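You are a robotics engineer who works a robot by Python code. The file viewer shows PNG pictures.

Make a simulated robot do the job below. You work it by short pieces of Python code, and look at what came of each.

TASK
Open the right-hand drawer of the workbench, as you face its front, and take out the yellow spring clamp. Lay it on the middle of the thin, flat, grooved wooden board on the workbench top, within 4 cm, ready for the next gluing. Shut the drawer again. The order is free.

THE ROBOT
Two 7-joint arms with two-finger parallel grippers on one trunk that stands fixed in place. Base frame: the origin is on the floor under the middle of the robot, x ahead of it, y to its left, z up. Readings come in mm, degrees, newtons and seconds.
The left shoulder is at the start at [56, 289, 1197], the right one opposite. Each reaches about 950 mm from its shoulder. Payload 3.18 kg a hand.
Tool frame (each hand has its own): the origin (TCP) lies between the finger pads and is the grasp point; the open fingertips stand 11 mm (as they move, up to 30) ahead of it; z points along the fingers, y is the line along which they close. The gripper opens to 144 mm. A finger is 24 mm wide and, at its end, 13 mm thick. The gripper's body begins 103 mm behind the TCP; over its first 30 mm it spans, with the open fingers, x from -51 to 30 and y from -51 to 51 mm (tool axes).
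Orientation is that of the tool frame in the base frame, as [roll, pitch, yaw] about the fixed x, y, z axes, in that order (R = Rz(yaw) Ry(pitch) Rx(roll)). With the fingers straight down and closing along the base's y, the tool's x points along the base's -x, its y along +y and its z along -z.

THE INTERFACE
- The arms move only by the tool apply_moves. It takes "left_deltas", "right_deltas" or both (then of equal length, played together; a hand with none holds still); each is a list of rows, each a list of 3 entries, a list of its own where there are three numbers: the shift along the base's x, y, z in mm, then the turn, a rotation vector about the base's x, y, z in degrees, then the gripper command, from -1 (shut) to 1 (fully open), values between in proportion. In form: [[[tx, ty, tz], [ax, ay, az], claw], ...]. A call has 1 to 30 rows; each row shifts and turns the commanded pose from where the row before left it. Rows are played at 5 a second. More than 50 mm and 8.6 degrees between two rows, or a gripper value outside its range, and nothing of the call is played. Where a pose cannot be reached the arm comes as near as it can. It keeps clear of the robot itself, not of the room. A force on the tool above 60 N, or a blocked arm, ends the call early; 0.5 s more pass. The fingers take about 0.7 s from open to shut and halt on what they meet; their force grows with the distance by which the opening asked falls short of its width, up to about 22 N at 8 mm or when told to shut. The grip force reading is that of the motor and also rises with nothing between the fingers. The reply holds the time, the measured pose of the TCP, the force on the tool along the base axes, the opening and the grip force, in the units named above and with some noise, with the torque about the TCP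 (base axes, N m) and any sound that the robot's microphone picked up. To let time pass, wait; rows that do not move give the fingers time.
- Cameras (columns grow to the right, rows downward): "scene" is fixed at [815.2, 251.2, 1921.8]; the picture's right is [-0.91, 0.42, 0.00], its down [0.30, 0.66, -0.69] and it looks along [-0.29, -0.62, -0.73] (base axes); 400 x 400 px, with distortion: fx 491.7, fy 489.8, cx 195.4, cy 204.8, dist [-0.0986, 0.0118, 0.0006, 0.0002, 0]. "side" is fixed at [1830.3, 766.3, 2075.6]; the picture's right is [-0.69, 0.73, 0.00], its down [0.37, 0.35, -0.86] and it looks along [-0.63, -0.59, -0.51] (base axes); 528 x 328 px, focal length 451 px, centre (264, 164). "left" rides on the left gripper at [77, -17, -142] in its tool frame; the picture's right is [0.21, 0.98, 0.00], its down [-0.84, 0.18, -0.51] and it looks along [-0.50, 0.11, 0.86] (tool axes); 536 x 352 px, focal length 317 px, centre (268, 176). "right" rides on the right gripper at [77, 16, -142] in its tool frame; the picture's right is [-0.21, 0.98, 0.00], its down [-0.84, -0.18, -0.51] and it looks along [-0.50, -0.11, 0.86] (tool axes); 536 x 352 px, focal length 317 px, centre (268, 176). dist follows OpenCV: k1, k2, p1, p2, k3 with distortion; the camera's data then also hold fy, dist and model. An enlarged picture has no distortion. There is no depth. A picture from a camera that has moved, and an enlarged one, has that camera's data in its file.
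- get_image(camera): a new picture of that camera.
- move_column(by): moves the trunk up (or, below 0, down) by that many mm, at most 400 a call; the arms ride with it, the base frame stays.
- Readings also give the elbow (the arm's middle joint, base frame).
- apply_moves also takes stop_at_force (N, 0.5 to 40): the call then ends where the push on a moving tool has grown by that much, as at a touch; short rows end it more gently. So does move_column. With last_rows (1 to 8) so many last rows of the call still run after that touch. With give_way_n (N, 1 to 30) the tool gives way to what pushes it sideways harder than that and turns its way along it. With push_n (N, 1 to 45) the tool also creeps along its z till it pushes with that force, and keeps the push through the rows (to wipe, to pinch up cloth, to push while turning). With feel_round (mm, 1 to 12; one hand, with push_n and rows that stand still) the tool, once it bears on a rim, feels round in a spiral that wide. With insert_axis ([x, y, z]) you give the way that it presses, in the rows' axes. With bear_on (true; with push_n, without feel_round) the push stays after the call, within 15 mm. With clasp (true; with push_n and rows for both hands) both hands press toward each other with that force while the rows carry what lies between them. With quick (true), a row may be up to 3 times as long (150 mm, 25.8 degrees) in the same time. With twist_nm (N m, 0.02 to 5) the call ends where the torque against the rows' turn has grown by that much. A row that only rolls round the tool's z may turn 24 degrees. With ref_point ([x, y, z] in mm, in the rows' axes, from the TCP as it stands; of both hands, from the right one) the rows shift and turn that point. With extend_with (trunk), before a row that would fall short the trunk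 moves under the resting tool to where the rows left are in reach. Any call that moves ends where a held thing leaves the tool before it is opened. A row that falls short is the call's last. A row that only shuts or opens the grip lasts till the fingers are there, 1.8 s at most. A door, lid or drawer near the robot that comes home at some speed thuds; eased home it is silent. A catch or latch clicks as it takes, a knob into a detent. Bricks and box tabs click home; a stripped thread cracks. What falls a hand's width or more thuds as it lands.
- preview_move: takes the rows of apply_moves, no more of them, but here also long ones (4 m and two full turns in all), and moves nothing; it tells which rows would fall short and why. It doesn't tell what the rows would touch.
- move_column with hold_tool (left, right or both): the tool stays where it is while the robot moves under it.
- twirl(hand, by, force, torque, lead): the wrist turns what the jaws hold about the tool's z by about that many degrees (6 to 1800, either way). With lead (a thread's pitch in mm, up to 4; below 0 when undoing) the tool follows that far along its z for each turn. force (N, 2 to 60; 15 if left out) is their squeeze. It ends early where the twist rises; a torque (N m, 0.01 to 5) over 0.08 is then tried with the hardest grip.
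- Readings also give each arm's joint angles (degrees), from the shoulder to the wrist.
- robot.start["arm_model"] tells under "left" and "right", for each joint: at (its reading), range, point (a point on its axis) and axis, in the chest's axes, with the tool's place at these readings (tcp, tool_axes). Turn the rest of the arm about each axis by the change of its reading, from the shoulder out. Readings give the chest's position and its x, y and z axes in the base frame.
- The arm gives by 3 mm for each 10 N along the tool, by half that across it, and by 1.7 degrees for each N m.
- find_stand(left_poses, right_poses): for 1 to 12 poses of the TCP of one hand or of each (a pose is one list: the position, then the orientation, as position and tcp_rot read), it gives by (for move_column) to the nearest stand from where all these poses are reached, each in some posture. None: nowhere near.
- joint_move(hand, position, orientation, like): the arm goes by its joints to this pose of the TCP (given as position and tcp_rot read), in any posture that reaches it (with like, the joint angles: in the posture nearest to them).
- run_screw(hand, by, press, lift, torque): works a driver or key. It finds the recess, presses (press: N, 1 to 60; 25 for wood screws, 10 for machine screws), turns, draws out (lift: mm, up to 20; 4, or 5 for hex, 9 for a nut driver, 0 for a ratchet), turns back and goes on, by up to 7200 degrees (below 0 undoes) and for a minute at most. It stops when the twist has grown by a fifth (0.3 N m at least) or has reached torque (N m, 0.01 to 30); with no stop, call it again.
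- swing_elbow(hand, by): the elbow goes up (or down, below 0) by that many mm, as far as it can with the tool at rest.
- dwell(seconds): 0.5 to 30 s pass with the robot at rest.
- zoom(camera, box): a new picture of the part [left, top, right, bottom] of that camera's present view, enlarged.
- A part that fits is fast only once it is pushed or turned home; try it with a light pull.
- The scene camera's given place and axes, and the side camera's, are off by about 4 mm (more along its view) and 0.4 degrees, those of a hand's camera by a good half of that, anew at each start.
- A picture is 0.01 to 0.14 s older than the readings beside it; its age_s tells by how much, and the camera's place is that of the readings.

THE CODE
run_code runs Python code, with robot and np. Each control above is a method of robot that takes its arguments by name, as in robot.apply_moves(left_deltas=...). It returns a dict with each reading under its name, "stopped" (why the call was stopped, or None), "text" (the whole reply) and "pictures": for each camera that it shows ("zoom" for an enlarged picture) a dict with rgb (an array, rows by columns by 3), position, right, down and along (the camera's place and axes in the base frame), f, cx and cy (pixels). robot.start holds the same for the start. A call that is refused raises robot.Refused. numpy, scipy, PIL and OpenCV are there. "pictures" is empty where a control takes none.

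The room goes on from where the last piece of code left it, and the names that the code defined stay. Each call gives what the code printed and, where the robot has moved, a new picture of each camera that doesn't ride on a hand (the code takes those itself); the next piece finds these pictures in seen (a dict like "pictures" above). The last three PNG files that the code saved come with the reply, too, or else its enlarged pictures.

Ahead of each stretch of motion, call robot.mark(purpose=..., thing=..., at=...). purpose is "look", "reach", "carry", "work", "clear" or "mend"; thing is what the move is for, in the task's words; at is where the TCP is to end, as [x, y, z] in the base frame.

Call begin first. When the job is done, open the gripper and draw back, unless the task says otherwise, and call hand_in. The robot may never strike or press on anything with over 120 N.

Request:
begin()

```text
The code runs in /workdir/runs/start0.
time: 0.0
left_position: [488.5, -79.7, 1104.0]
left_tcp_rot: [-179.9, -0.1, -179.9]
left_contact_force: [-0.2, 0.1, 0.4]
left_torque: [0.01, 0.0, -0.01]
left_grip_width: 143.9
left_finger_force: 0.1
left_joint angles: [110.7, -2.1, -88.7, 76.4, -110.6, 116.5, -139.3]
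left_elbow: [397.2, 242.8, 1313.5]
right_position: [190.9, -695.9, 1173.7]
right_tcp_rot: [180.0, -0.1, 180.0]
right_contact_force: [0.5, -0.8, 0.2]
right_torque: [-0.02, 0.02, -0.05]
right_grip_width: 143.6
right_finger_force: 0.0
right_joint angles: [114.7, 16.3, 64.6, 103.0, 18.5, 127.3, 7.7]
right_elbow: [363.3, -415.6, 1343.2]
trunk travel left (down, up): [-277.0, 92.0]
chest position: [37.3, -0.0, 1198.5]
chest axes: [[0.9995, -0.0002, -0.0304], [0.0002, 1.0, 0.0], [0.0304, 0.0, 0.9995]]
at 0 s; pictures: scene, side
```

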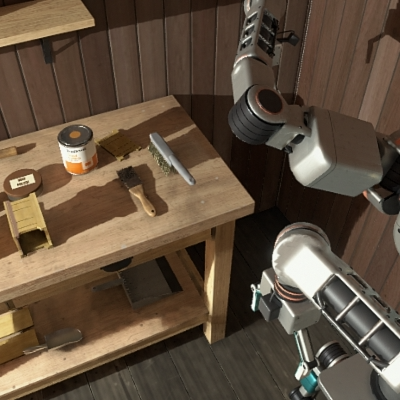

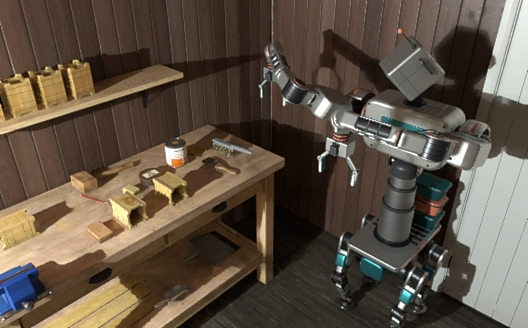

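```python
from PIL import Image
print(robot.start.keys())
for k,v in robot.start['pictures'].items():
    print(k,{a:b for a,b in v.items() if a!='rgb'})
print(robot.start['arm_model'])
def save(p,name,scale=1):
    im=Image.fromarray(np.array(p['rgb']).astype('uint8'))
    if scale!=1: im=im.resize((int(im.width*scale),int(im.height*scale)),Image.LANCZOS)
    im.save(name)
z1=robot.zoom(camera='scene',box=[0,80,280,360])['pictures']['zoom']
print({a:b for a,b in z1.items() if a!='rgb'},z1['rgb'].shape)
save(z1,'z1.png')
z2=robot.zoom(camera='side',box=[0,110,320,328])['pictures']['zoom']
print({a:b for a,b in z2.items() if a!='rgb'},z2['rgb'].shape)
save(z2,'z2.png')
```

```text
dict_keys(['stopped', 'text', 'time', 'left_position', 'left_tcp_rot', 'left_contact_force', 'left_torque', 'left_grip_width', 'left_finger_force', 'left_joint angles', 'left_elbow', 'right_position', 'right_tcp_rot', 'right_contact_force', 'right_torque', 'right_grip_width', 'right_finger_force', 'right_joint angles', 'right_elbow', 'trunk travel left (down, up)', 'chest position', 'chest axes', 'pictures', 'arm_model'])
scene {'position': array([ 815.2,  251.2, 1921.8]), 'right': array([-0.9084,  0.418 ,  0.    ]), 'down': array([ 0.3034,  0.6593, -0.688 ]), 'along': array([-0.2876, -0.625 , -0.7257]), 'f': 491.7, 'cx': 195.4, 'cy': 204.8, 'fy': 489.8, 'dist': array([-0.0986,  0.0118,  0.0006,  0.0002,  0.    ]), 'model': 'radial', 'age_s': 0.03}
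right {'position': array([ 114.4, -677.5, 1314.6]), 'right': array([0.2096, 0.9778, 0.001 ]), 'down': array([ 0.8428, -0.1811,  0.5068]), 'along': array([ 0.4957, -0.1054, -0.8621]), 'f': 316.8, 'cx': 268.0, 'cy': 176.0, 'age_s': 0.016}
left {'position': array([ 411.6,  -95.2, 1247.4]), 'right': array([-2.113e-01,  9.775e-01, -2.000e-04]), 'down': array([0.8424, 0.1822, 0.5071]), 'along': array([ 0.4956,  0.107 , -0.862 ]), 'f': 316.8, 'cx': 268.0, 'cy': 176.0, 'age_s': 0.043}
side {'position': array([1830.3,  766.3, 2075.6]), 'right': array([-0.685 ,  0.7285,  0.    ]), 'down': array([ 0.371 ,  0.3489, -0.8606]), 'along': array([-0.627 , -0.5896, -0.5092]), 'f': 450.6, 'cx': 264.0, 'cy': 164.0, 'age_s': 0.036}
{'left': {'at': [110.7, -2.11, -88.7, 76.4, -110.56, 116.52, -139.27], 'range': [[-66.0, 170.0], [-23.0, 147.0], [-147.0, 147.0], [2.0, 144.0], [-164.0, 164.0], [-164.0, 164.0], [-172.0, 172.0]], 'point': [[20.0, 215.6, 0.0], [20.0, 288.6, 0.0], [122.1, 284.5, 38.6], [358.9, 243.9, 128.9], [406.9, 144.8, 149.3], [447.7, -79.0, 170.1], [449.3, -79.1, 115.2]], 'axis': [[0.0, -1.0, 0.0], [-0.3535, 0.0, 0.9354], [-0.9348, 0.0368, -0.3533], [0.3527, -0.0227, -0.9355], [-0.1785, 0.9797, -0.0911], [0.5482, 0.6584, 0.5157], [-0.0295, 0.0012, 0.9996]], 'slides': [False, False, False, False, False, False, False], 'tcp': [455.0, -79.4, -80.7], 'tool_axes': [[-0.9996, -0.0027, -0.0295], [-0.0027, 1.0, -0.0013], [0.0295, -0.0012, -0.9996]]}, 'right': {'at': [114.72, 16.31, 64.58, 102.99, 18.54, 127.3, 7.69], 'range': [[-66.0, 170.0], [-23.0, 147.0], [-147.0, 147.0], [2.0, 144.0], [-164.0, 164.0], [-164.0, 164.0], [-172.0, 172.0]], 'point': [[20.0, -215.7, 0.0], [20.0, -288.6, 0.0], [115.2, -319.3, 43.8], [324.5, -418.0, 155.0], [284.2, -516.6, 189.2], [148.1, -695.2, 231.8], [149.8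, -695.2, 176.8]], 'axis': [[0.0, -1.0, 0.0], [0.4182, 0.0, -0.9083], [0.8718, -0.2809, 0.4014], [0.2682, -0.4119, -0.8708], [-0.5955, -0.7815, 0.1863], [0.1309, -0.8581, -0.4965], [0.0302, 0.0001, -0.9995]], 'slides': [False, False, False, False, False, False, False], 'tcp': [155.7, -695.2, -19.1], 'tool_axes': [[-0.9995, 0.0, -0.0302], [0.0, 1.0, 0.0001], [0.0302, 0.0001, -0.9995]]}}
{'position': array([ 815.2,  251.2, 1921.8]), 'right': array([-0.9084,  0.418 ,  0.    ]), 'down': array([ 0.3034,  0.6593, -0.688 ]), 'along': array([-0.2876, -0.625 , -0.7257]), 'f': 682.7, 'cx': 279.7, 'cy': 178.0, 'age_s': 0.03} (400, 400, 3)
{'position': array([1830.3,  766.3, 2075.6]), 'right': array([-0.685 ,  0.7285,  0.    ]), 'down': array([ 0.371 ,  0.3489, -0.8606]), 'along': array([-0.627 , -0.5896, -0.5092]), 'f': 677.9, 'cx': 397.2, 'cy': 81.2, 'age_s': 0.036} (328, 528, 3)
at 0 s; pictures: z1.png, z2.png
```

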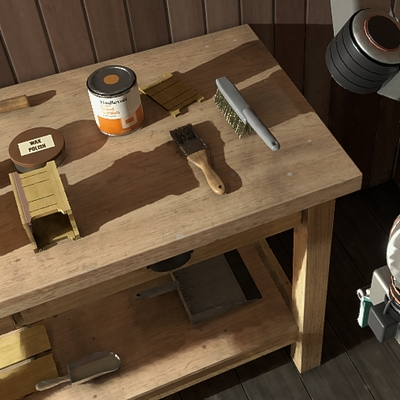

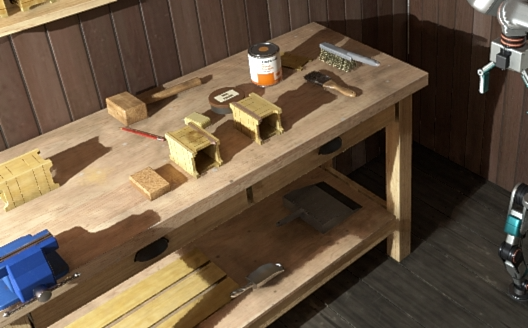

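```python
def zm(cam,box,name,scale=2):
    p=robot.zoom(camera=cam,box=box)['pictures']['zoom']
    save(p,name,scale); return p
za=zm('scene',[80,215,170,305],'a.png')
zb=zm('side',[176,180,264,235],'b.png')
zc=zm('scene',[85,110,155,180],'c.png')
for p in (za,zb,zc): print({a:b for a,b in p.items() if a!='rgb'},p['rgb'].shape)
```

```text
{'position': array([ 815.2,  251.2, 1921.8]), 'right': array([-0.9084,  0.418 ,  0.    ]), 'down': array([ 0.3034,  0.6593, -0.688 ]), 'along': array([-0.2876, -0.625 , -0.7257]), 'f': 2154.9, 'cx': 510.7, 'cy': -44.9, 'age_s': 0.03} (400, 400, 3)
{'position': array([1830.3,  766.3, 2075.6]), 'right': array([-0.685 ,  0.7285,  0.    ]), 'down': array([ 0.371 ,  0.3489, -0.8606]), 'along': array([-0.627 , -0.5896, -0.5092]), 'f': 2687.1, 'cx': 526.4, 'cy': -95.4, 'age_s': 0.036} (328, 528, 3)
{'position': array([ 815.2,  251.2, 1921.8]), 'right': array([-0.9084,  0.418 ,  0.    ]), 'down': array([ 0.3034,  0.6593, -0.688 ]), 'along': array([-0.2876, -0.625 , -0.7257]), 'f': 2766.5, 'cx': 627.2, 'cy': 540.2, 'age_s': 0.03} (400, 400, 3)
at 0 s; pictures: a.png, b.png, c.png
```

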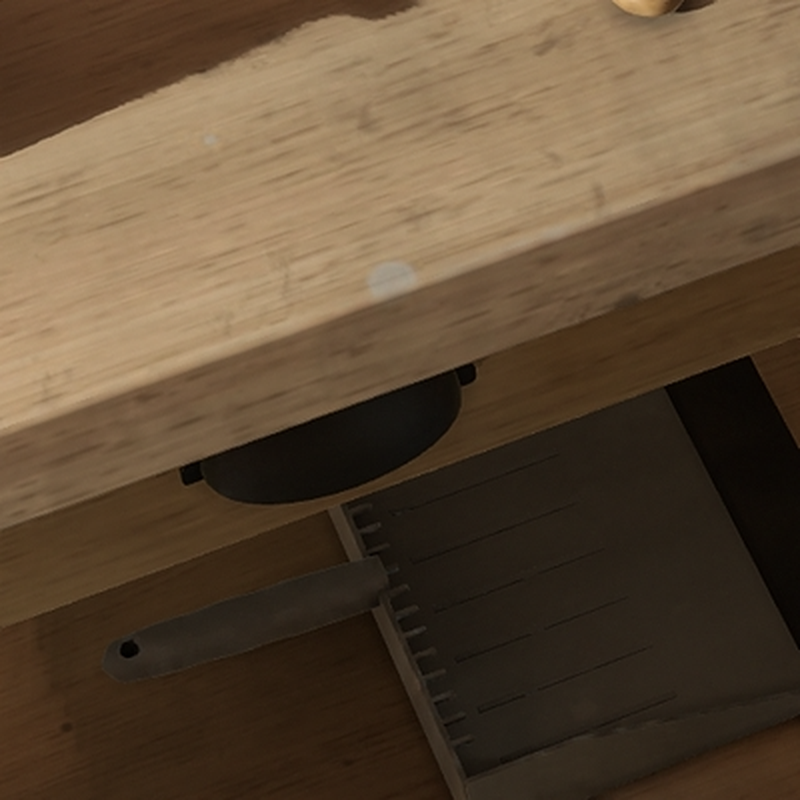

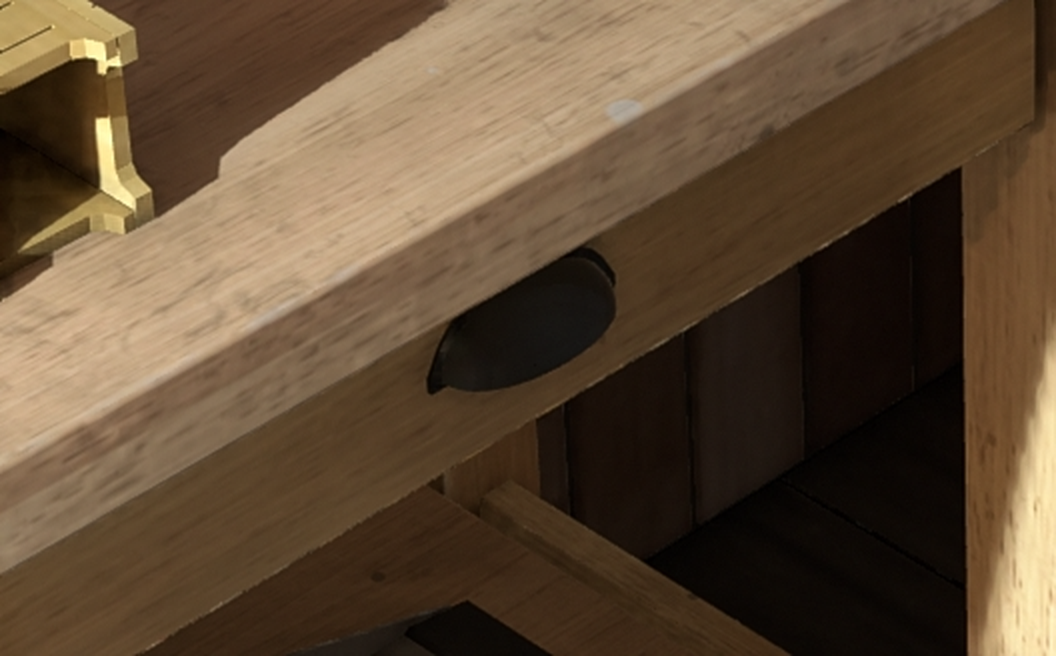

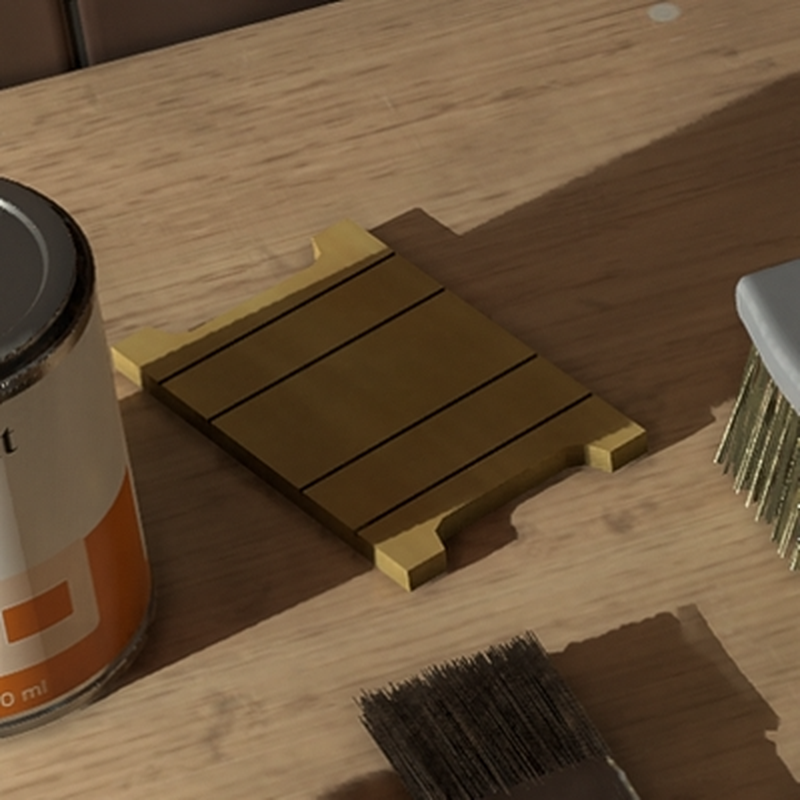

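```python
pr0=robot.get_image(camera='right')['pictures']['right']; save(pr0,'r.png',2)
pl0=robot.get_image(camera='left')['pictures']['left']; save(pl0,'l.png',2)
save(robot.start['pictures']['side'],'side.png',2.5)
```

```text
at 0 s; pictures: r.png, l.png, side.png
```

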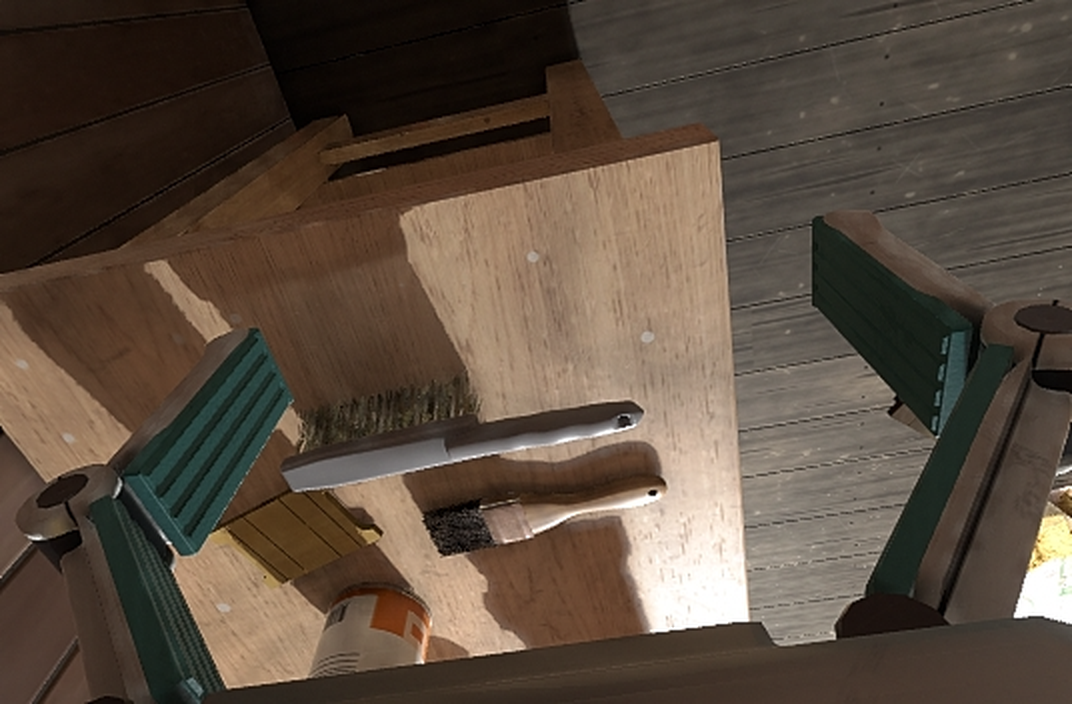

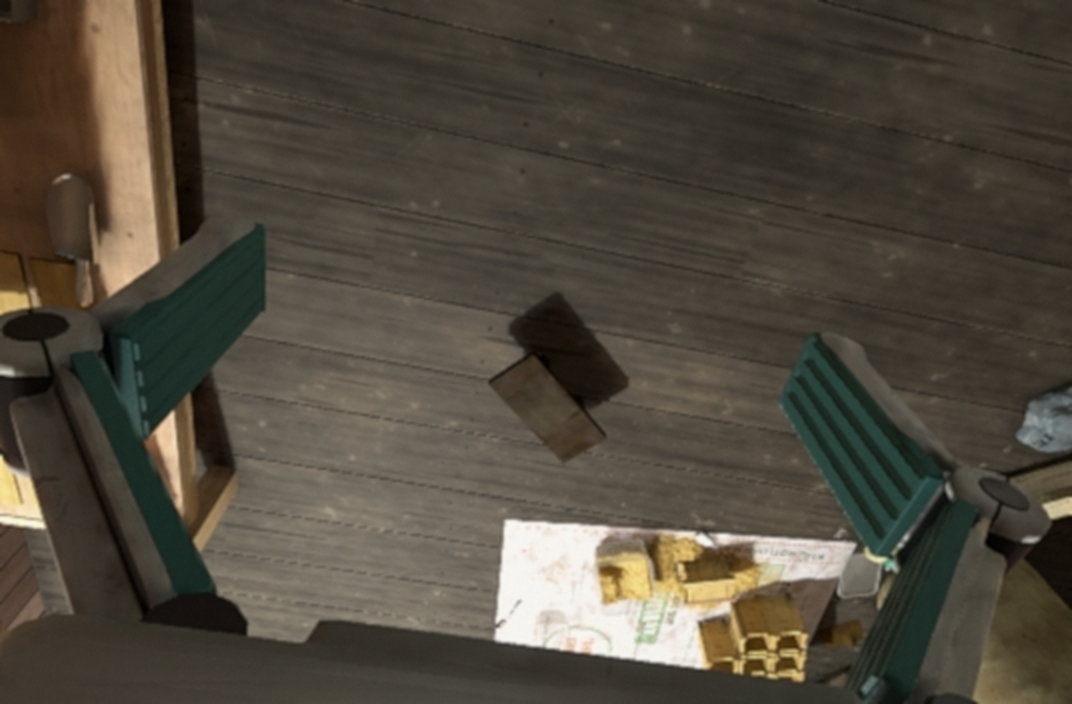

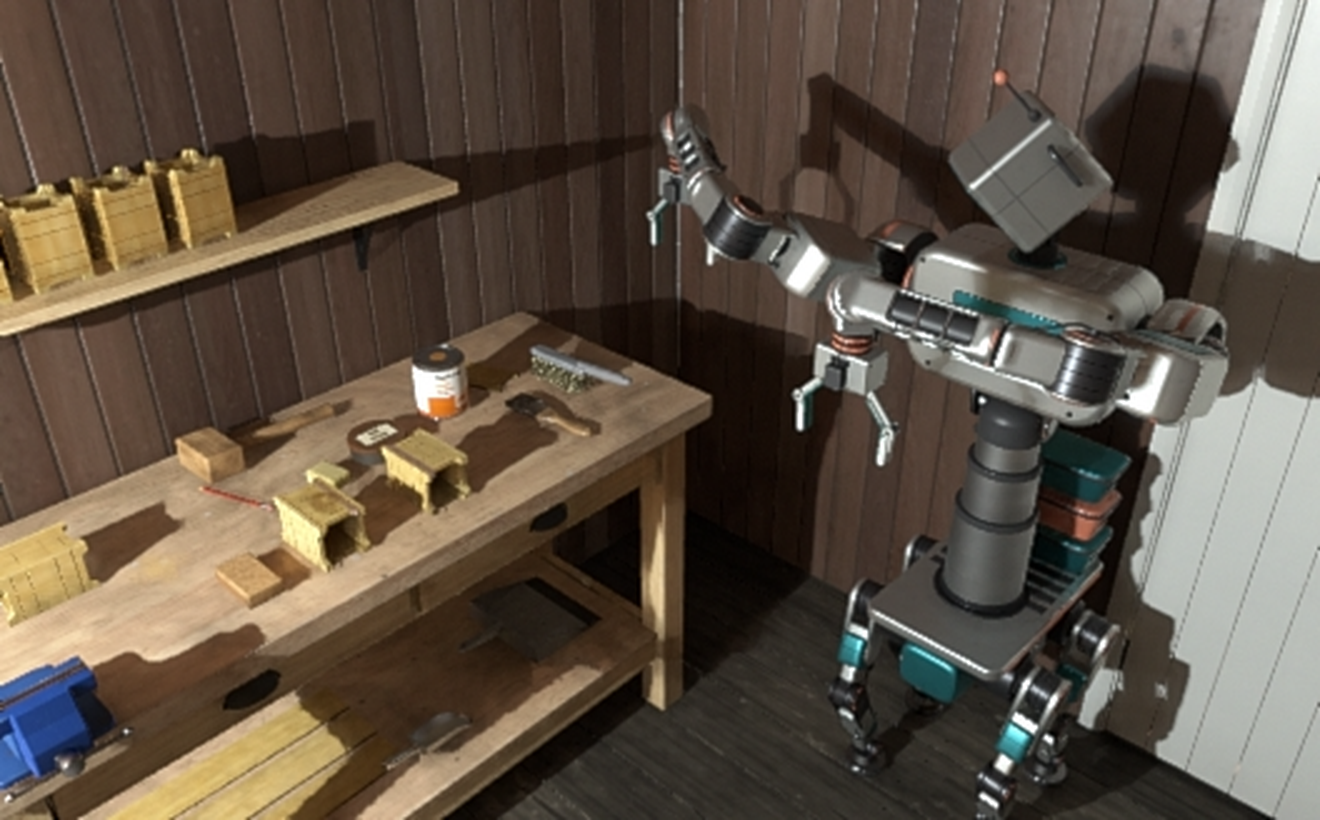

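```python
import cv2
def ray(p,u,v,s=1):
    # u,v in saved (scaled by s) picture
    u=(u+0.5)/s-0.5+0.5; v=(v+0.5)/s-0.5+0.5
    if 'dist' in p:
        K=np.array([[p['f'],0,p['cx']],[0,p['fy'],p['cy']],[0,0,1]])
        x,y=cv2.undistortPoints(np.array([[[u,v]]],float),K,np.array(p['dist']))[0,0]
    else:
        x=(u-p['cx'])/p['f']; y=(v-p['cy'])/p['f']
    d=np.array(p['along'])+x*np.array(p['right'])+y*np.array(p['down'])
    return np.array(p['position'],float),d/np.linalg.norm(d)
def tri(*rs):
    A=np.zeros((3,3));b=np.zeros(3)
    for o,d in rs:
        M=np.eye(3)-np.outer(d,d);A+=M;b+=M@o
    X=np.linalg.solve(A,b)
    return X.round(1),[round(float(np.linalg.norm(np.cross(X-o,d))),1) for o,d in rs]
def onz(r,z):
    o,d=r; return (o+d*(z-o[2])/d[2]).round(1)
def ony(r,y):
    o,d=r; return (o+d*(y-o[1])/d[1]).round(1)
def proj(p,X,s=1):
    q=np.array(X,float)-p['position']; z=q@p['along']; x=q@p['right']/z; y=q@p['down']/z
    if 'dist' in p:
        k1,k2,p1,p2,k3=p['dist']; r2=x*x+y*y; m=1+k1*r2+k2*r2*r2
        x,y=x*m+2*p1*x*y+p2*(r2+2*x*x),y*m+p1*(r2+2*y*y)+2*p2*x*y
    return np.array([(p['f']*x+p['cx'])*s-0.5,(p.get('fy',p['f'])*y+p['cy'])*s-0.5]).round(1)
print('spot',tri(ray(za,392,281,2),ray(zb,624,110,2)))
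print('spot2',tri(ray(za,211,141,2),ray(zb,434,70,2)))
print('pull left tab',tri(ray(za,184,486,2),ray(zb,430,393,2)))
zd=zm('scene',[190,170,270,250],'a.png')
ze=zm('side',[230,140,318,195],'b.png')
zf=zm('side',[160,120,248,175],'c.png')
```

```text
spot (array([ 643.4, -586. ,  876.3]), [0.7, 0.7])
spot2 (array([ 677.2, -662.6,  877.4]), [1.0, 1.0])
pull left tab (array([ 713.7, -634.3,  749.2]), [0.7, 0.7])
at 0 s; pictures: a.png, b.png, c.png
```

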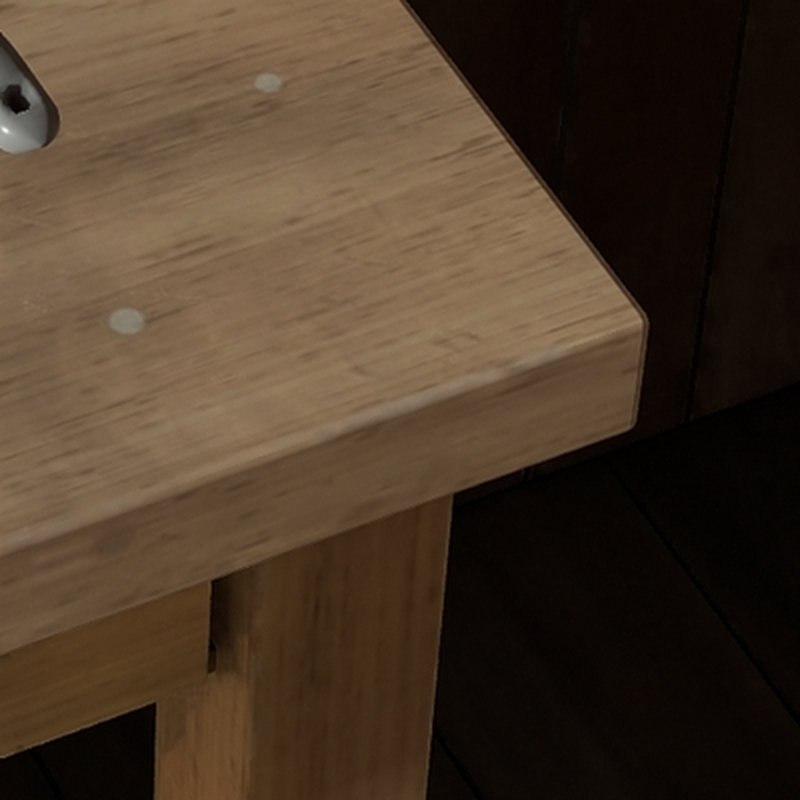

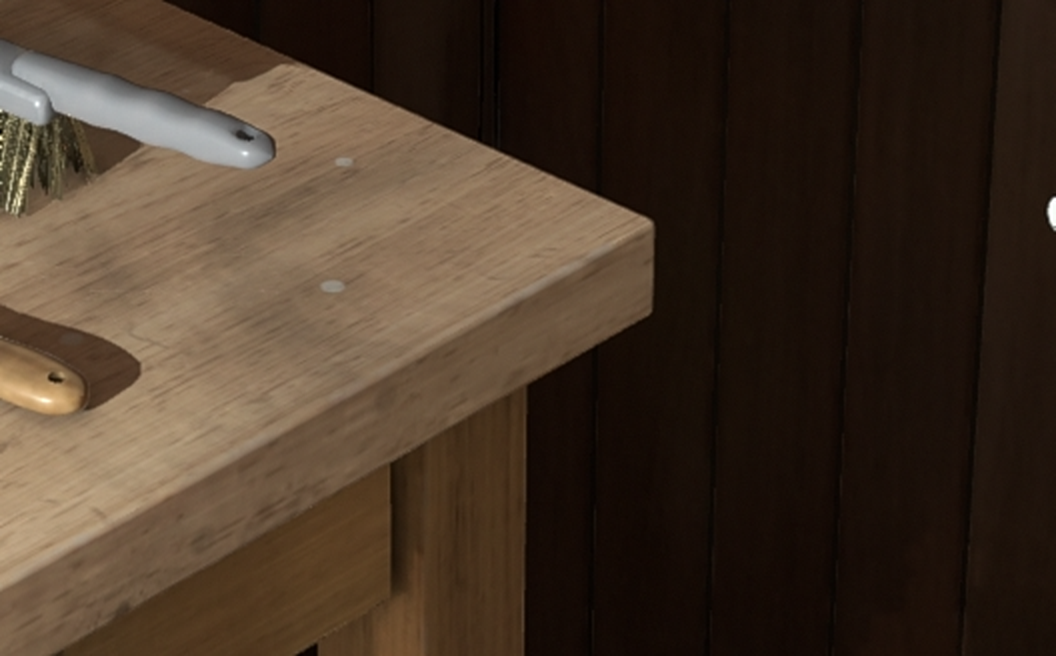

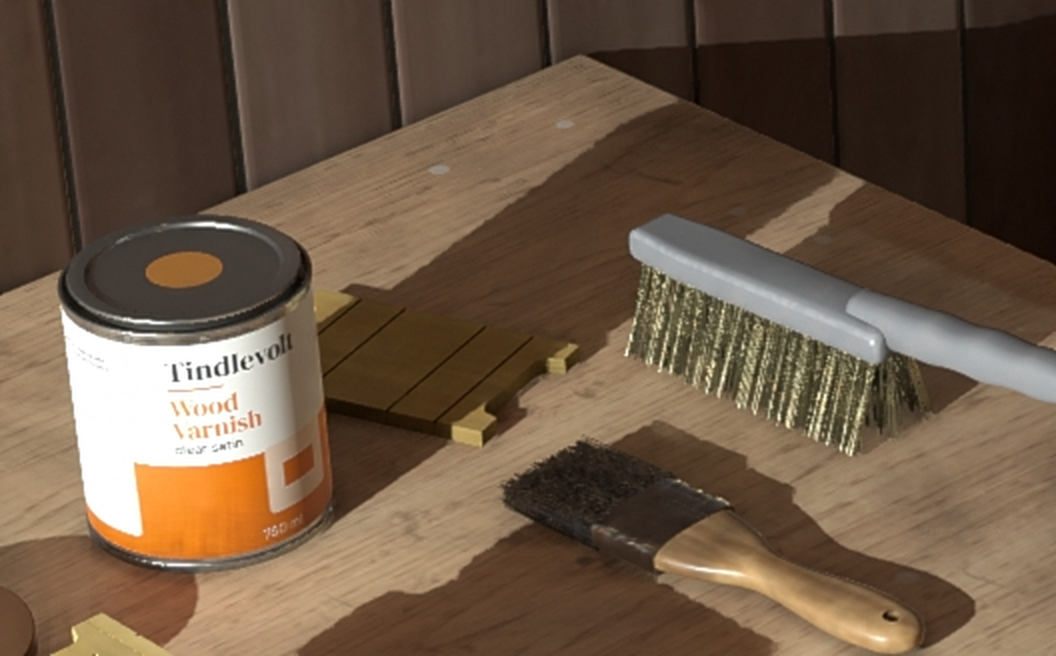

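```python
def T(name,*rs):
    print(name,'all',tri(*rs), '| pairs',[tri(rs[i],rs[j])[0] for i in range(len(rs)) for j in range(i+1,len(rs))] if len(rs)>2 else '')
T('spotA',ray(zd,126,321,2),ray(ze,332,286,2),ray(pr0,647,337,2))
T('spotB',ray(zd,268,83,2),ray(ze,344,162,2),ray(pr0,532.5,257,2))
T('corner top',ray(zd,645,318,2),ray(ze,652,222,2),ray(pr0,719,141,2))
T('corner bot',ray(zd,635,429,2),ray(ze,652,312,2))
T('drawer corner bot',ray(zd,208,673,2),ray(ze,389,598,2))
T('brush hole',ray(ze,56,378,2),ray(pr0,652,492,2))
T('hbrush hole',ray(zd,16,99,2),ray(ze,245,135,2),ray(pr0,624,421,2))
T('board c1',ray(zc,408,570,2),ray(zf,481,431,2))
T('board c2',ray(zc,646,431,2),ray(zf,578,345,2))
T('spotC',ray(zc,663,12,2),ray(zf,439,170,2),ray(pr0,68,438,2))
for uv in [(408,570),(646,431),(347,219),(111,345)]:
    print(onz(ray(zc,*uv,2),884))
print('edge',[onz(ray(za,*uv,2),875) for uv in [(0,432),(800,153)]],[onz(ray(zd,*uv,2),875) for uv in [(0,553),(640,320)]])
print('edge r',[onz(ray(pr0,*uv,2),875) for uv in [(719,141),(748,620)]])
```

```text
spotA all (array([ 375.7, -645.7,  876.5]), [4.0, 1.3, 5.1]) | pairs [array([ 377.3, -647.6,  877.2]), array([ 375.1, -645. ,  877.3]), array([ 374.7, -644.3,  875.3])]
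spotB all (array([ 291. , -720.3,  875.5]), [4.5, 0.9, 5.2]) | pairs [array([ 293.7, -720.9,  877.5]), array([ 290.7, -719.8,  876.2]), array([ 289.7, -718.9,  874.2])]
corner top all (array([ 235.9, -581. ,  877.5]), [4.7, 2.5, 6.1]) | pairs [array([ 235.6, -585.7,  874.8]), array([ 235. , -580.3,  880.3]), array([ 234.7, -579.1,  875.6])]
corner bot all (array([ 235.7, -583.9,  828.4]), [1.7, 1.7]) | pairs 
drawer corner bot all (array([ 345.7, -645.2,  699.3]), [3.0, 3.0]) | pairs 
brush hole all (array([ 526.4, -660.1,  888.9]), [2.7, 2.7]) | pairs 
hbrush hole all (array([ 397.9, -675.9,  949.5]), [3.7, 1.2, 4.7]) | pairs [array([ 398.7, -678.2,  949.9]), array([ 397.2, -675.3,  950.1]), array([ 397.2, -674.6,  948.2])]
board c1 all (array([ 538.9, -918.5,  886.2]), [1.7, 1.7]) | pairs 
board c2 all (array([ 456.6, -947.8,  886.3]), [1.6, 1.6]) | pairs 
spotC all (array([  371.3, -1155.5,   871.6]), [4.4, 2.5, 2.4]) | pairs [array([  377.6, -1145.4,   879.7]), array([  372.8, -1160.7,   867.9]), array([  369.4, -1153.7,   871.3])]
[ 538.3 -923.5  884. ]
[ 455.8 -952.7  884. ]
[  503.3 -1084.3   884. ]
[  585.7 -1055.9   884. ]
edge [array([ 769.1, -582.2,  875. ]), array([ 508.6, -582.9,  875. ])] [array([ 447.9, -583.8,  875. ]), array([ 237.6, -587.9,  875. ])]
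edge r [array([ 232.3, -576. ,  875. ]), array([ 741.6, -578.4,  875. ])]
at 0 s; pictures: none, as the robot has not moved
```

```python
for uv in [(184,486),(204,481),(220,496),(245,503),(280,505),(320,499),(360,486),(400,467),(435,443),(455,420),(462,398),(461,386),(476,380)]:
    print(uv,onz(ray(za,*uv,2),749))
for uv in [(430,393),(443,388),(470,392),(510,388),(550,373),(590,347),(612,320),(616,300)]:
    print(uv,onz(ray(zb,*uv,2),749))
def gam(p,name,s=2,g=0.5,crop=None):
    a=(np.array(p['rgb'])/255.)**g*255
    im=Image.fromarray(a.astype('uint8'))
    im=im.resize((int(im.width*s),int(im.height*s)),Image.LANCZOS)
    if crop: im=im.crop(crop)
    im.save(name)
g1=robot.zoom(camera='side',box=[198,193,242,220])['pictures']['zoom']; gam(g1,'a.png')
g2=robot.zoom(camera='side',box=[78,262,122,289])['pictures']['zoom']; gam(g2,'b.png')
g3=robot.zoom(camera='scene',box=[95,243,140,288])['pictures']['zoom']; gam(g3,'c.png')
```

```text
(184, 486) [ 713.9 -635.2  749. ]
(204, 481) [ 707.2 -634.4  749. ]
(220, 496) [ 704.2 -626.3  749. ]
(245, 503) [ 697.6 -620.1  749. ]
(280, 505) [ 687.3 -614.5  749. ]
(320, 499) [ 674.5 -611.2  749. ]
(360, 486) [ 660.7 -610.7  749. ]
(400, 467) [ 646.1 -612.5  749. ]
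(435, 443) [ 632.1 -617.   749. ]
(455, 420) [ 622.8 -623.2  749. ]
(462, 398) [ 617.6 -631.   749. ]
(461, 386) [ 616.2 -635.9  749. ]
(476, 380) [ 610.7 -636.2  749. ]
(430, 393) [ 713.7 -633.5  749. ]
(443, 388) [ 707.8 -632.2  749. ]
(470, 392) [ 702.  -622.1  749. ]
(510, 388) [ 689.  -612.2  749. ]
(550, 373) [ 670.8 -607.8  749. ]
(590, 347) [ 647.4 -609.1  749. ]
(612, 320) [ 628.3 -616.4  749. ]
(616, 300) [ 617.4 -625.7  749. ]
at 0 s; pictures: a.png, b.png, c.png
```

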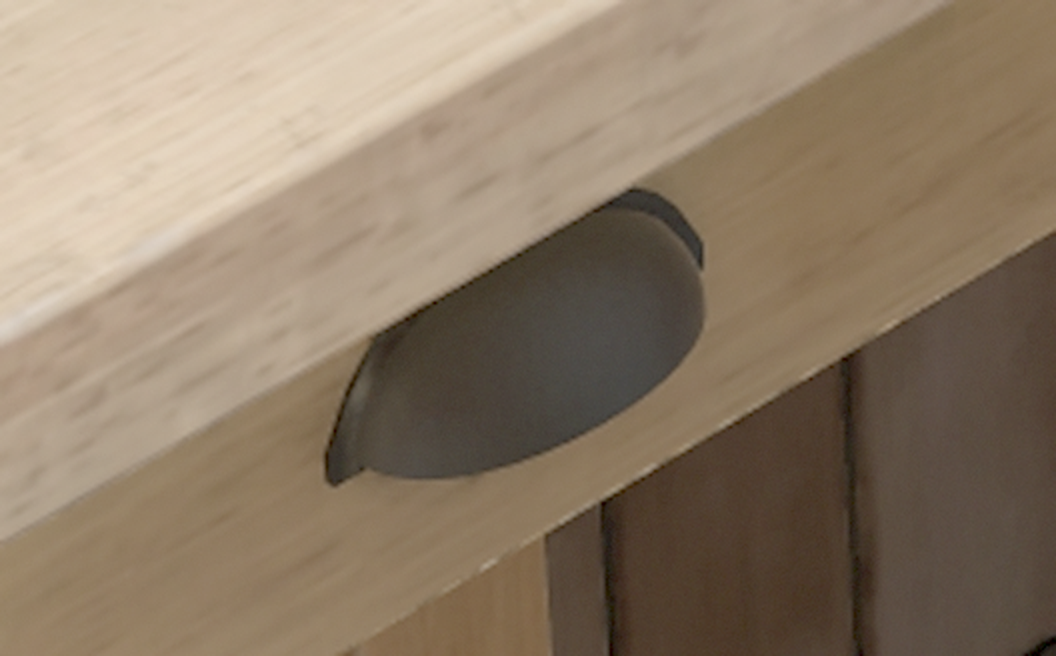

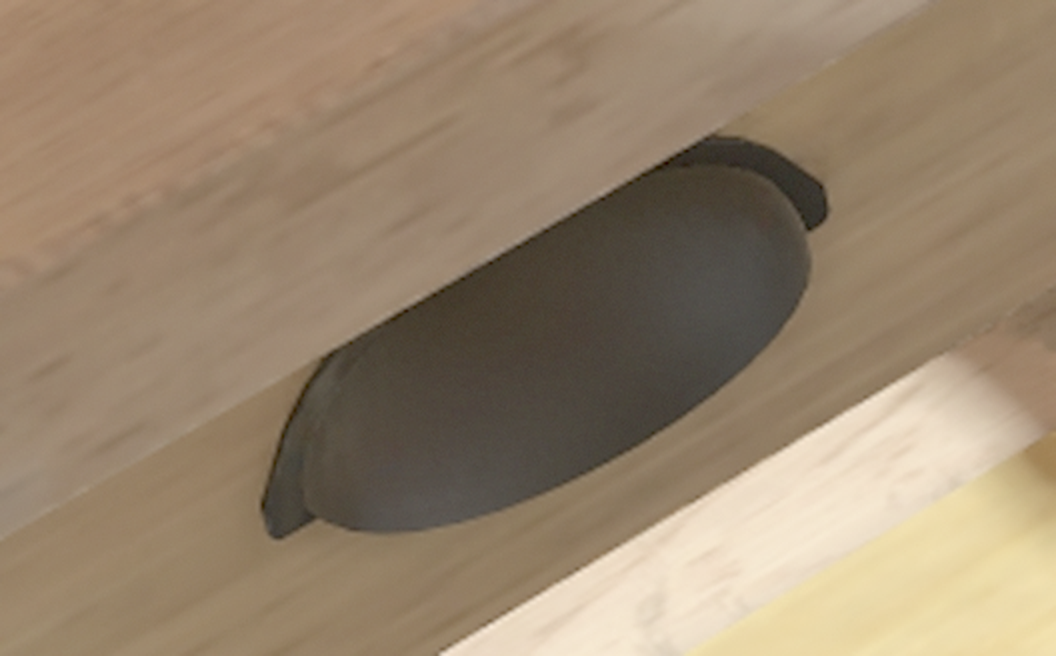

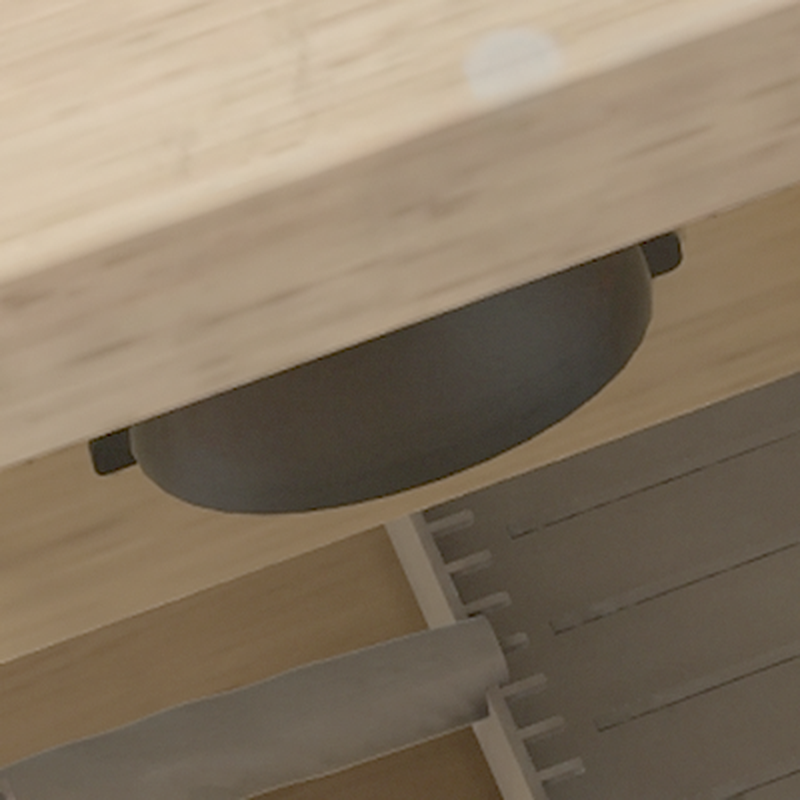

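```python
from scipy.spatial.transform import Rotation as Rot
def rpy(R): return Rot.from_matrix(R).as_euler('xyz',degrees=True).round(2).tolist()
def Rm(r): return Rot.from_euler('xyz',r,degrees=True).as_matrix()
def Rx(a): return Rot.from_euler('x',a,degrees=True).as_matrix()
def Ry(a): return Rot.from_euler('y',a,degrees=True).as_matrix()
def Rz(a): return Rot.from_euler('z',a,degrees=True).as_matrix()
Rdown=np.diag([-1.,1,-1])
def Rpull(th,yaw=0,flip=False):
    R=Rz(yaw)@Rx(-(90+th))@Rdown
    return R@Rz(180) if flip else R
for th in (0,20,30,40,45,55):
  for yaw in (0,15):
    for flip in (False,True):
        R=Rpull(th,yaw,flip)
        ps=[[660,-605+d,748]+rpy(R) for d in (0,150,300)]
        try:
            r=robot.find_stand(right_poses=ps); print(th,yaw,flip,r['text'])
        except Exception as e: print(th,yaw,flip,e)
```

```text
0 0 False by: None
0 0 True by: None
0 15 False by: -100.0
0 15 True by: -100.0
20 0 False by: None
20 0 True by: None
20 15 False by: None
20 15 True by: None
30 0 False by: None
30 0 True by: None
30 15 False by: -200.0
30 15 True by: -200.0
40 0 False by: -200.0
40 0 True by: -200.0
40 15 False by: -200.0
40 15 True by: -200.0
45 0 False by: -200.0
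45 0 True by: -200.0
45 15 False by: -200.0
45 15 True by: -200.0
55 0 False by: None
55 0 True by: None
55 15 False by: -200.0
55 15 True by: -200.0
at 0 s; pictures: scene, side
```

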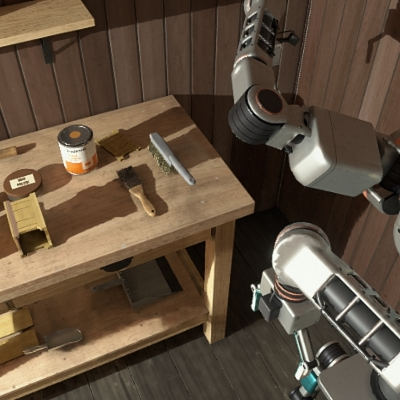

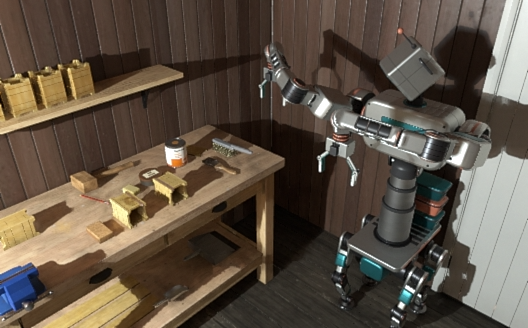

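```python
import time
def stand(p,R):
    r=robot.find_stand(right_poses=[list(map(float,p))+rpy(R)]); return r.get('by')
t0=time.time()
res=[]
for ang in (25,50,80):
    d=np.array([np.cos(np.radians(ang)),0,-np.sin(np.radians(ang))])
    R=Ry(-(90-ang))@Rdown
    R=R@Rx(30)  # bent wrist
    o=np.array([100,-289,1050.])
    out=[]
    for L in range(560,900,20):
        w=o+d*L; out.append((L,stand(w+R[:,2]*251,R)))
        if out[-1][1] is None: break
    print(ang,out,time.time()-t0)
```

```text
25 [(560, -200.0), (580, -200.0), (600, -200.0), (620, -200.0), (640, -200.0), (660, -200.0), (680, -200.0), (700, -200.0), (720, -200.0), (740, -200.0), (760, None)] 1.2854061126708984
50 [(560, -200.0), (580, -200.0), (600, -200.0), (620, -200.0), (640, -200.0), (660, -200.0), (680, -200.0), (700, -200.0), (720, -200.0), (740, -200.0), (760, None)] 2.51251482963562
80 [(560, -100.0), (580, -100.0), (600, -200.0), (620, -200.0), (640, None)] 3.0543124675750732
at 0 s; pictures: scene, side
```

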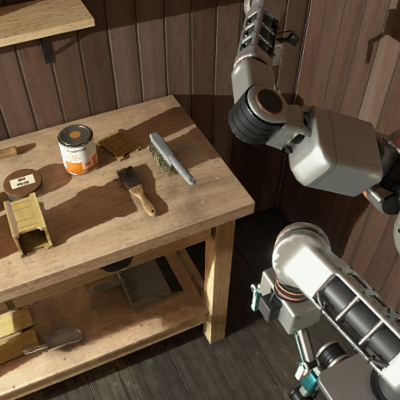

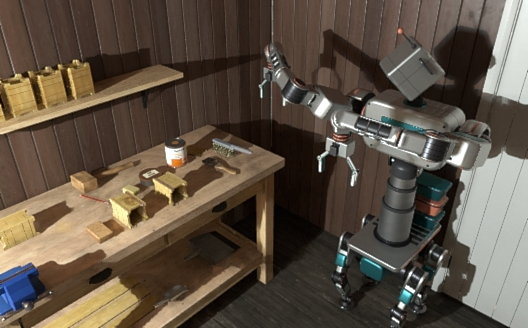

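```python
AM=robot.start['arm_model']
def fk(q,hand='right',cp=None,ca=None):
    m=AM[hand]; R=np.eye(3); t=np.zeros(3); pts=[]; axs=[]
    for i in range(7):
        p=np.array(m['point'][i]); a=np.array(m['axis'][i]); a=a/np.linalg.norm(a)
        pts.append(R@p+t); axs.append(R@a)
        Ri=Rot.from_rotvec(a*np.radians(q[i]-m['at'][i])).as_matrix()
        t=t+R@(p-Ri@p); R=R@Ri
    tcp=R@np.array(m['tcp'])+t; Rt=R@np.array(m['tool_axes']).T
    C=np.array(ca).T; cp=np.array(cp)
    return C@tcp+cp, C@Rt, np.array(pts)@C.T+cp, np.array(axs)@C.T
S=robot.start
p,R,pts,axs=fk(S['right_joint angles'],'right',S['chest position'],S['chest axes'])
print(p,rpy(R),pts[3],pts[5])
def rows_to(p0,R0,p1,R1,g0,g1=None,n=None,step=45,astep=8.0,ease=False):
    p0=np.array(p0,float);p1=np.array(p1,float)
    rv=Rot.from_matrix(R1@R0.T).as_rotvec(degrees=True)
    if n is None: n=max(1,int(np.ceil(max(np.linalg.norm(p1-p0)/step,np.linalg.norm(rv)/astep))))
    if g1 is None: g1=g0
    return [[((p1-p0)/n).tolist(),(rv/n).tolist(),float(g0+(g1-g0)*(i+1)/n)] for i in range(n)]
rows=rows_to(S['right_position'],Rm(S['right_tcp_rot']),[580,-510,1040],Rpull(45),1,-0.5)
r=robot.preview_move(right_deltas=rows); print(r.keys()); print(r['text'])
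def simik(q,rows,p,R,cp,ca,hand='right',verbose=True):
    q=np.array(q,float); p=np.array(p,float); rg=np.array(AM[hand]['range'])
    for row in rows:
        p=p+row[0]; R=Rot.from_rotvec(row[1],degrees=True).as_matrix()@R
        for it in range(60):
            pp,RR,pts,axs=fk(q,hand,cp,ca)
            e=np.r_[(p-pp)/300,Rot.from_matrix(R@RR.T).as_rotvec()]
            J=np.array([np.r_[np.cross(axs[i],pp-pts[i])/300,axs[i]] for i in range(7)]).T
            dq=J.T@np.linalg.solve(J@J.T+1e-4*np.eye(6),e)
            dq=np.degrees(dq); dq*=min(1,2/max(1e-9,abs(dq).max()))
            q=np.clip(q+dq,rg[:,0],rg[:,1])
        if verbose: print(q.round(0),'elbow',pts[3].round(0),'wrist',pts[5].round(0),round(np.linalg.norm(e),3))
    return q,p,R
_=simik(S['right_joint angles'],rows,S['right_position'],Rm(S['right_tcp_rot']),S['chest position'],S['chest axes'])
```

```text
[ 192.14782792 -695.04905942 1174.52059424] [179.95, -0.05, 179.98] [ 366.34041215 -418.00983756 1343.44901799] [ 192.36088371 -695.22179202 1425.52603527]
dict_keys(['stopped', 'text', 'every row is in reach', 'pictures'])
every row is in reach
[107.  11.  62. 111.  27. 125.   8.] elbow [ 393. -386. 1305.] wrist [ 214. -650. 1414.] 0.0
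[ 99.   6.  59. 118.  35. 125.   9.] elbow [ 412. -353. 1259.] wrist [ 237. -605. 1399.] 0.0
[ 90.   1.  55. 124.  42. 124.  12.] elbow [ 421. -321. 1206.] wrist [ 260. -562. 1380.] 0.0
[ 80.  -3.  51. 129.  48. 125.  17.] elbow [ 419. -293. 1146.] wrist [ 283. -520. 1356.] 0.0
[ 70.  -6.  44. 133.  54. 125.  24.] elbow [ 403. -272. 1081.] wrist [ 306. -481. 1327.] 0.0
[ 58.  -7.  37. 135.  59. 125.  33.] elbow [ 373. -262. 1016.] wrist [ 329. -445. 1296.] 0.0
[ 46.  -6.  29. 135.  63. 124.  45.] elbow [ 332. -264.  958.] wrist [ 351. -412. 1260.] 0.0
[ 36.  -3.  21. 134.  64. 123.  57.] elbow [ 287. -278.  914.] wrist [ 374. -384. 1223.] 0.0
[ 28.   1.  13. 131.  64. 121.  70.] elbow [ 248. -300.  886.] wrist [ 397. -359. 1183.] 0.0
[ 23.   5.   6. 127.  63. 120.  81.] elbow [ 218. -323.  872.] wrist [ 420. -340. 1141.] 0.0
[ 20.   9.   1. 121.  60. 118.  91.] elbow [ 199. -344.  866.] wrist [ 443. -325. 1099.] 0.0
[ 19.  12.  -4. 114.  56. 117. 100.] elbow [ 191. -362.  866.] wrist [ 466. -315. 1056.] 0.0
[ 19.  14.  -9. 107.  51. 117. 108.] elbow [ 191. -375.  869.] wrist [ 489. -309. 1014.] 0.0
[ 20.  16. -13.  98.  46. 117. 115.] elbow [ 198. -383.  874.] wrist [ 511. -309.  973.] 0.0
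[ 23.  17. -16.  88.  40. 118. 121.] elbow [ 210. -388.  881.] wrist [ 534. -313.  934.] 0.0
[ 26.  17. -19.  78.  34. 120. 126.] elbow [ 227. -388.  890.] wrist [ 557. -321.  897.] 0.0
[ 30.  17. -21.  66.  26. 123. 131.] elbow [ 249. -383.  902.] wrist [ 580. -332.  863.] 0.0
at 0 s; pictures: scene, side
```

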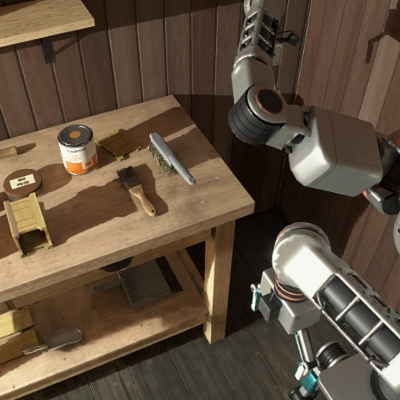

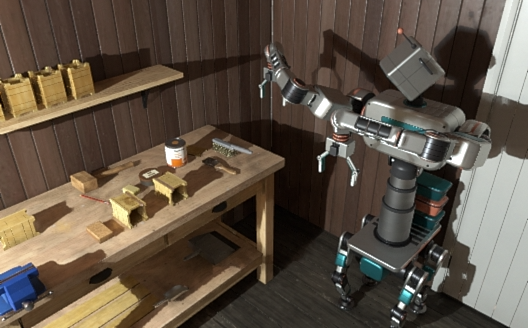

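```python
cp=[140,0,930]; ca=Ry(14).T
q0=[40,17,-21,66,26,123,131]
rows=rows_to([600,-510,770],Rpull(45),[660,-605,748],Rpull(45),0)+rows_to([660,-605,748],Rpull(45),[660,-285,748],Rpull(45),0)
_=simik(q0,rows,[600,-510,770],Rpull(45),cp,ca)
for yaw in (-90,-45,0,45,90):
    print(yaw,stand([520,-1003,910],Rz(yaw)@Rdown),stand([520,-1003,910],Rot.from_rotvec(-25*np.array([0.84,0.54,0]),degrees=True).as_matrix()@Rz(yaw)@Rdown),stand([650,-450,740],Rz(yaw)@Rdown))
zz=robot.zoom(camera='side',box=[305,125,385,195])['pictures']['zoom']; save(zz,'a.png',2)
zz2=robot.zoom(camera='scene',box=[235,255,335,355])['pictures']['zoom']; save(zz2,'b.png',2)
```

```text
[ 31.  23. -18.  80.  29. 122. 129.] elbow [ 289. -422.  611.] wrist [ 620. -364.  585.] 0.0
[ 35.  25. -19.  72.  32. 122. 134.] elbow [ 308. -432.  624.] wrist [ 640. -396.  578.] 0.0
[ 40.  26. -21.  63.  35. 122. 140.] elbow [ 330. -439.  639.] wrist [ 660. -427.  571.] 0.0
[ 39.  23. -20.  66.  31. 123. 135.] elbow [ 329. -418.  629.] wrist [ 660. -387.  571.] 0.0
[ 38.  19. -20.  68.  26. 124. 132.] elbow [ 330. -395.  620.] wrist [ 660. -347.  571.] 0.0
[ 38.  15. -20.  69.  21. 125. 128.] elbow [ 331. -370.  613.] wrist [ 660. -307.  571.] 0.0
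[ 38.  10. -20.  69.  17. 127. 126.] elbow [ 333. -343.  609.] wrist [ 660. -267.  571.] 0.0
[ 38.   6. -21.  68.  12. 128. 123.] elbow [ 336. -315.  607.] wrist [ 660. -227.  571.] 0.0
[ 39.   1. -20.  66.   6. 130. 121.] elbow [ 340. -286.  607.] wrist [ 660. -187.  571.] 0.0
[ 40.  -3. -20.  63.   1. 132. 118.] elbow [ 343. -256.  611.] wrist [ 660. -147.  571.] 0.0
[ 41.  -8. -19.  59.  -6. 136. 116.] elbow [ 348. -226.  618.] wrist [ 660. -107.  571.] 0.0
-90 None None -200.0
-45 None None -200.0
0 None None -200.0
45 None None -200.0
90 None None -200.0
at 0 s; pictures: scene, side, a.png, b.png
```

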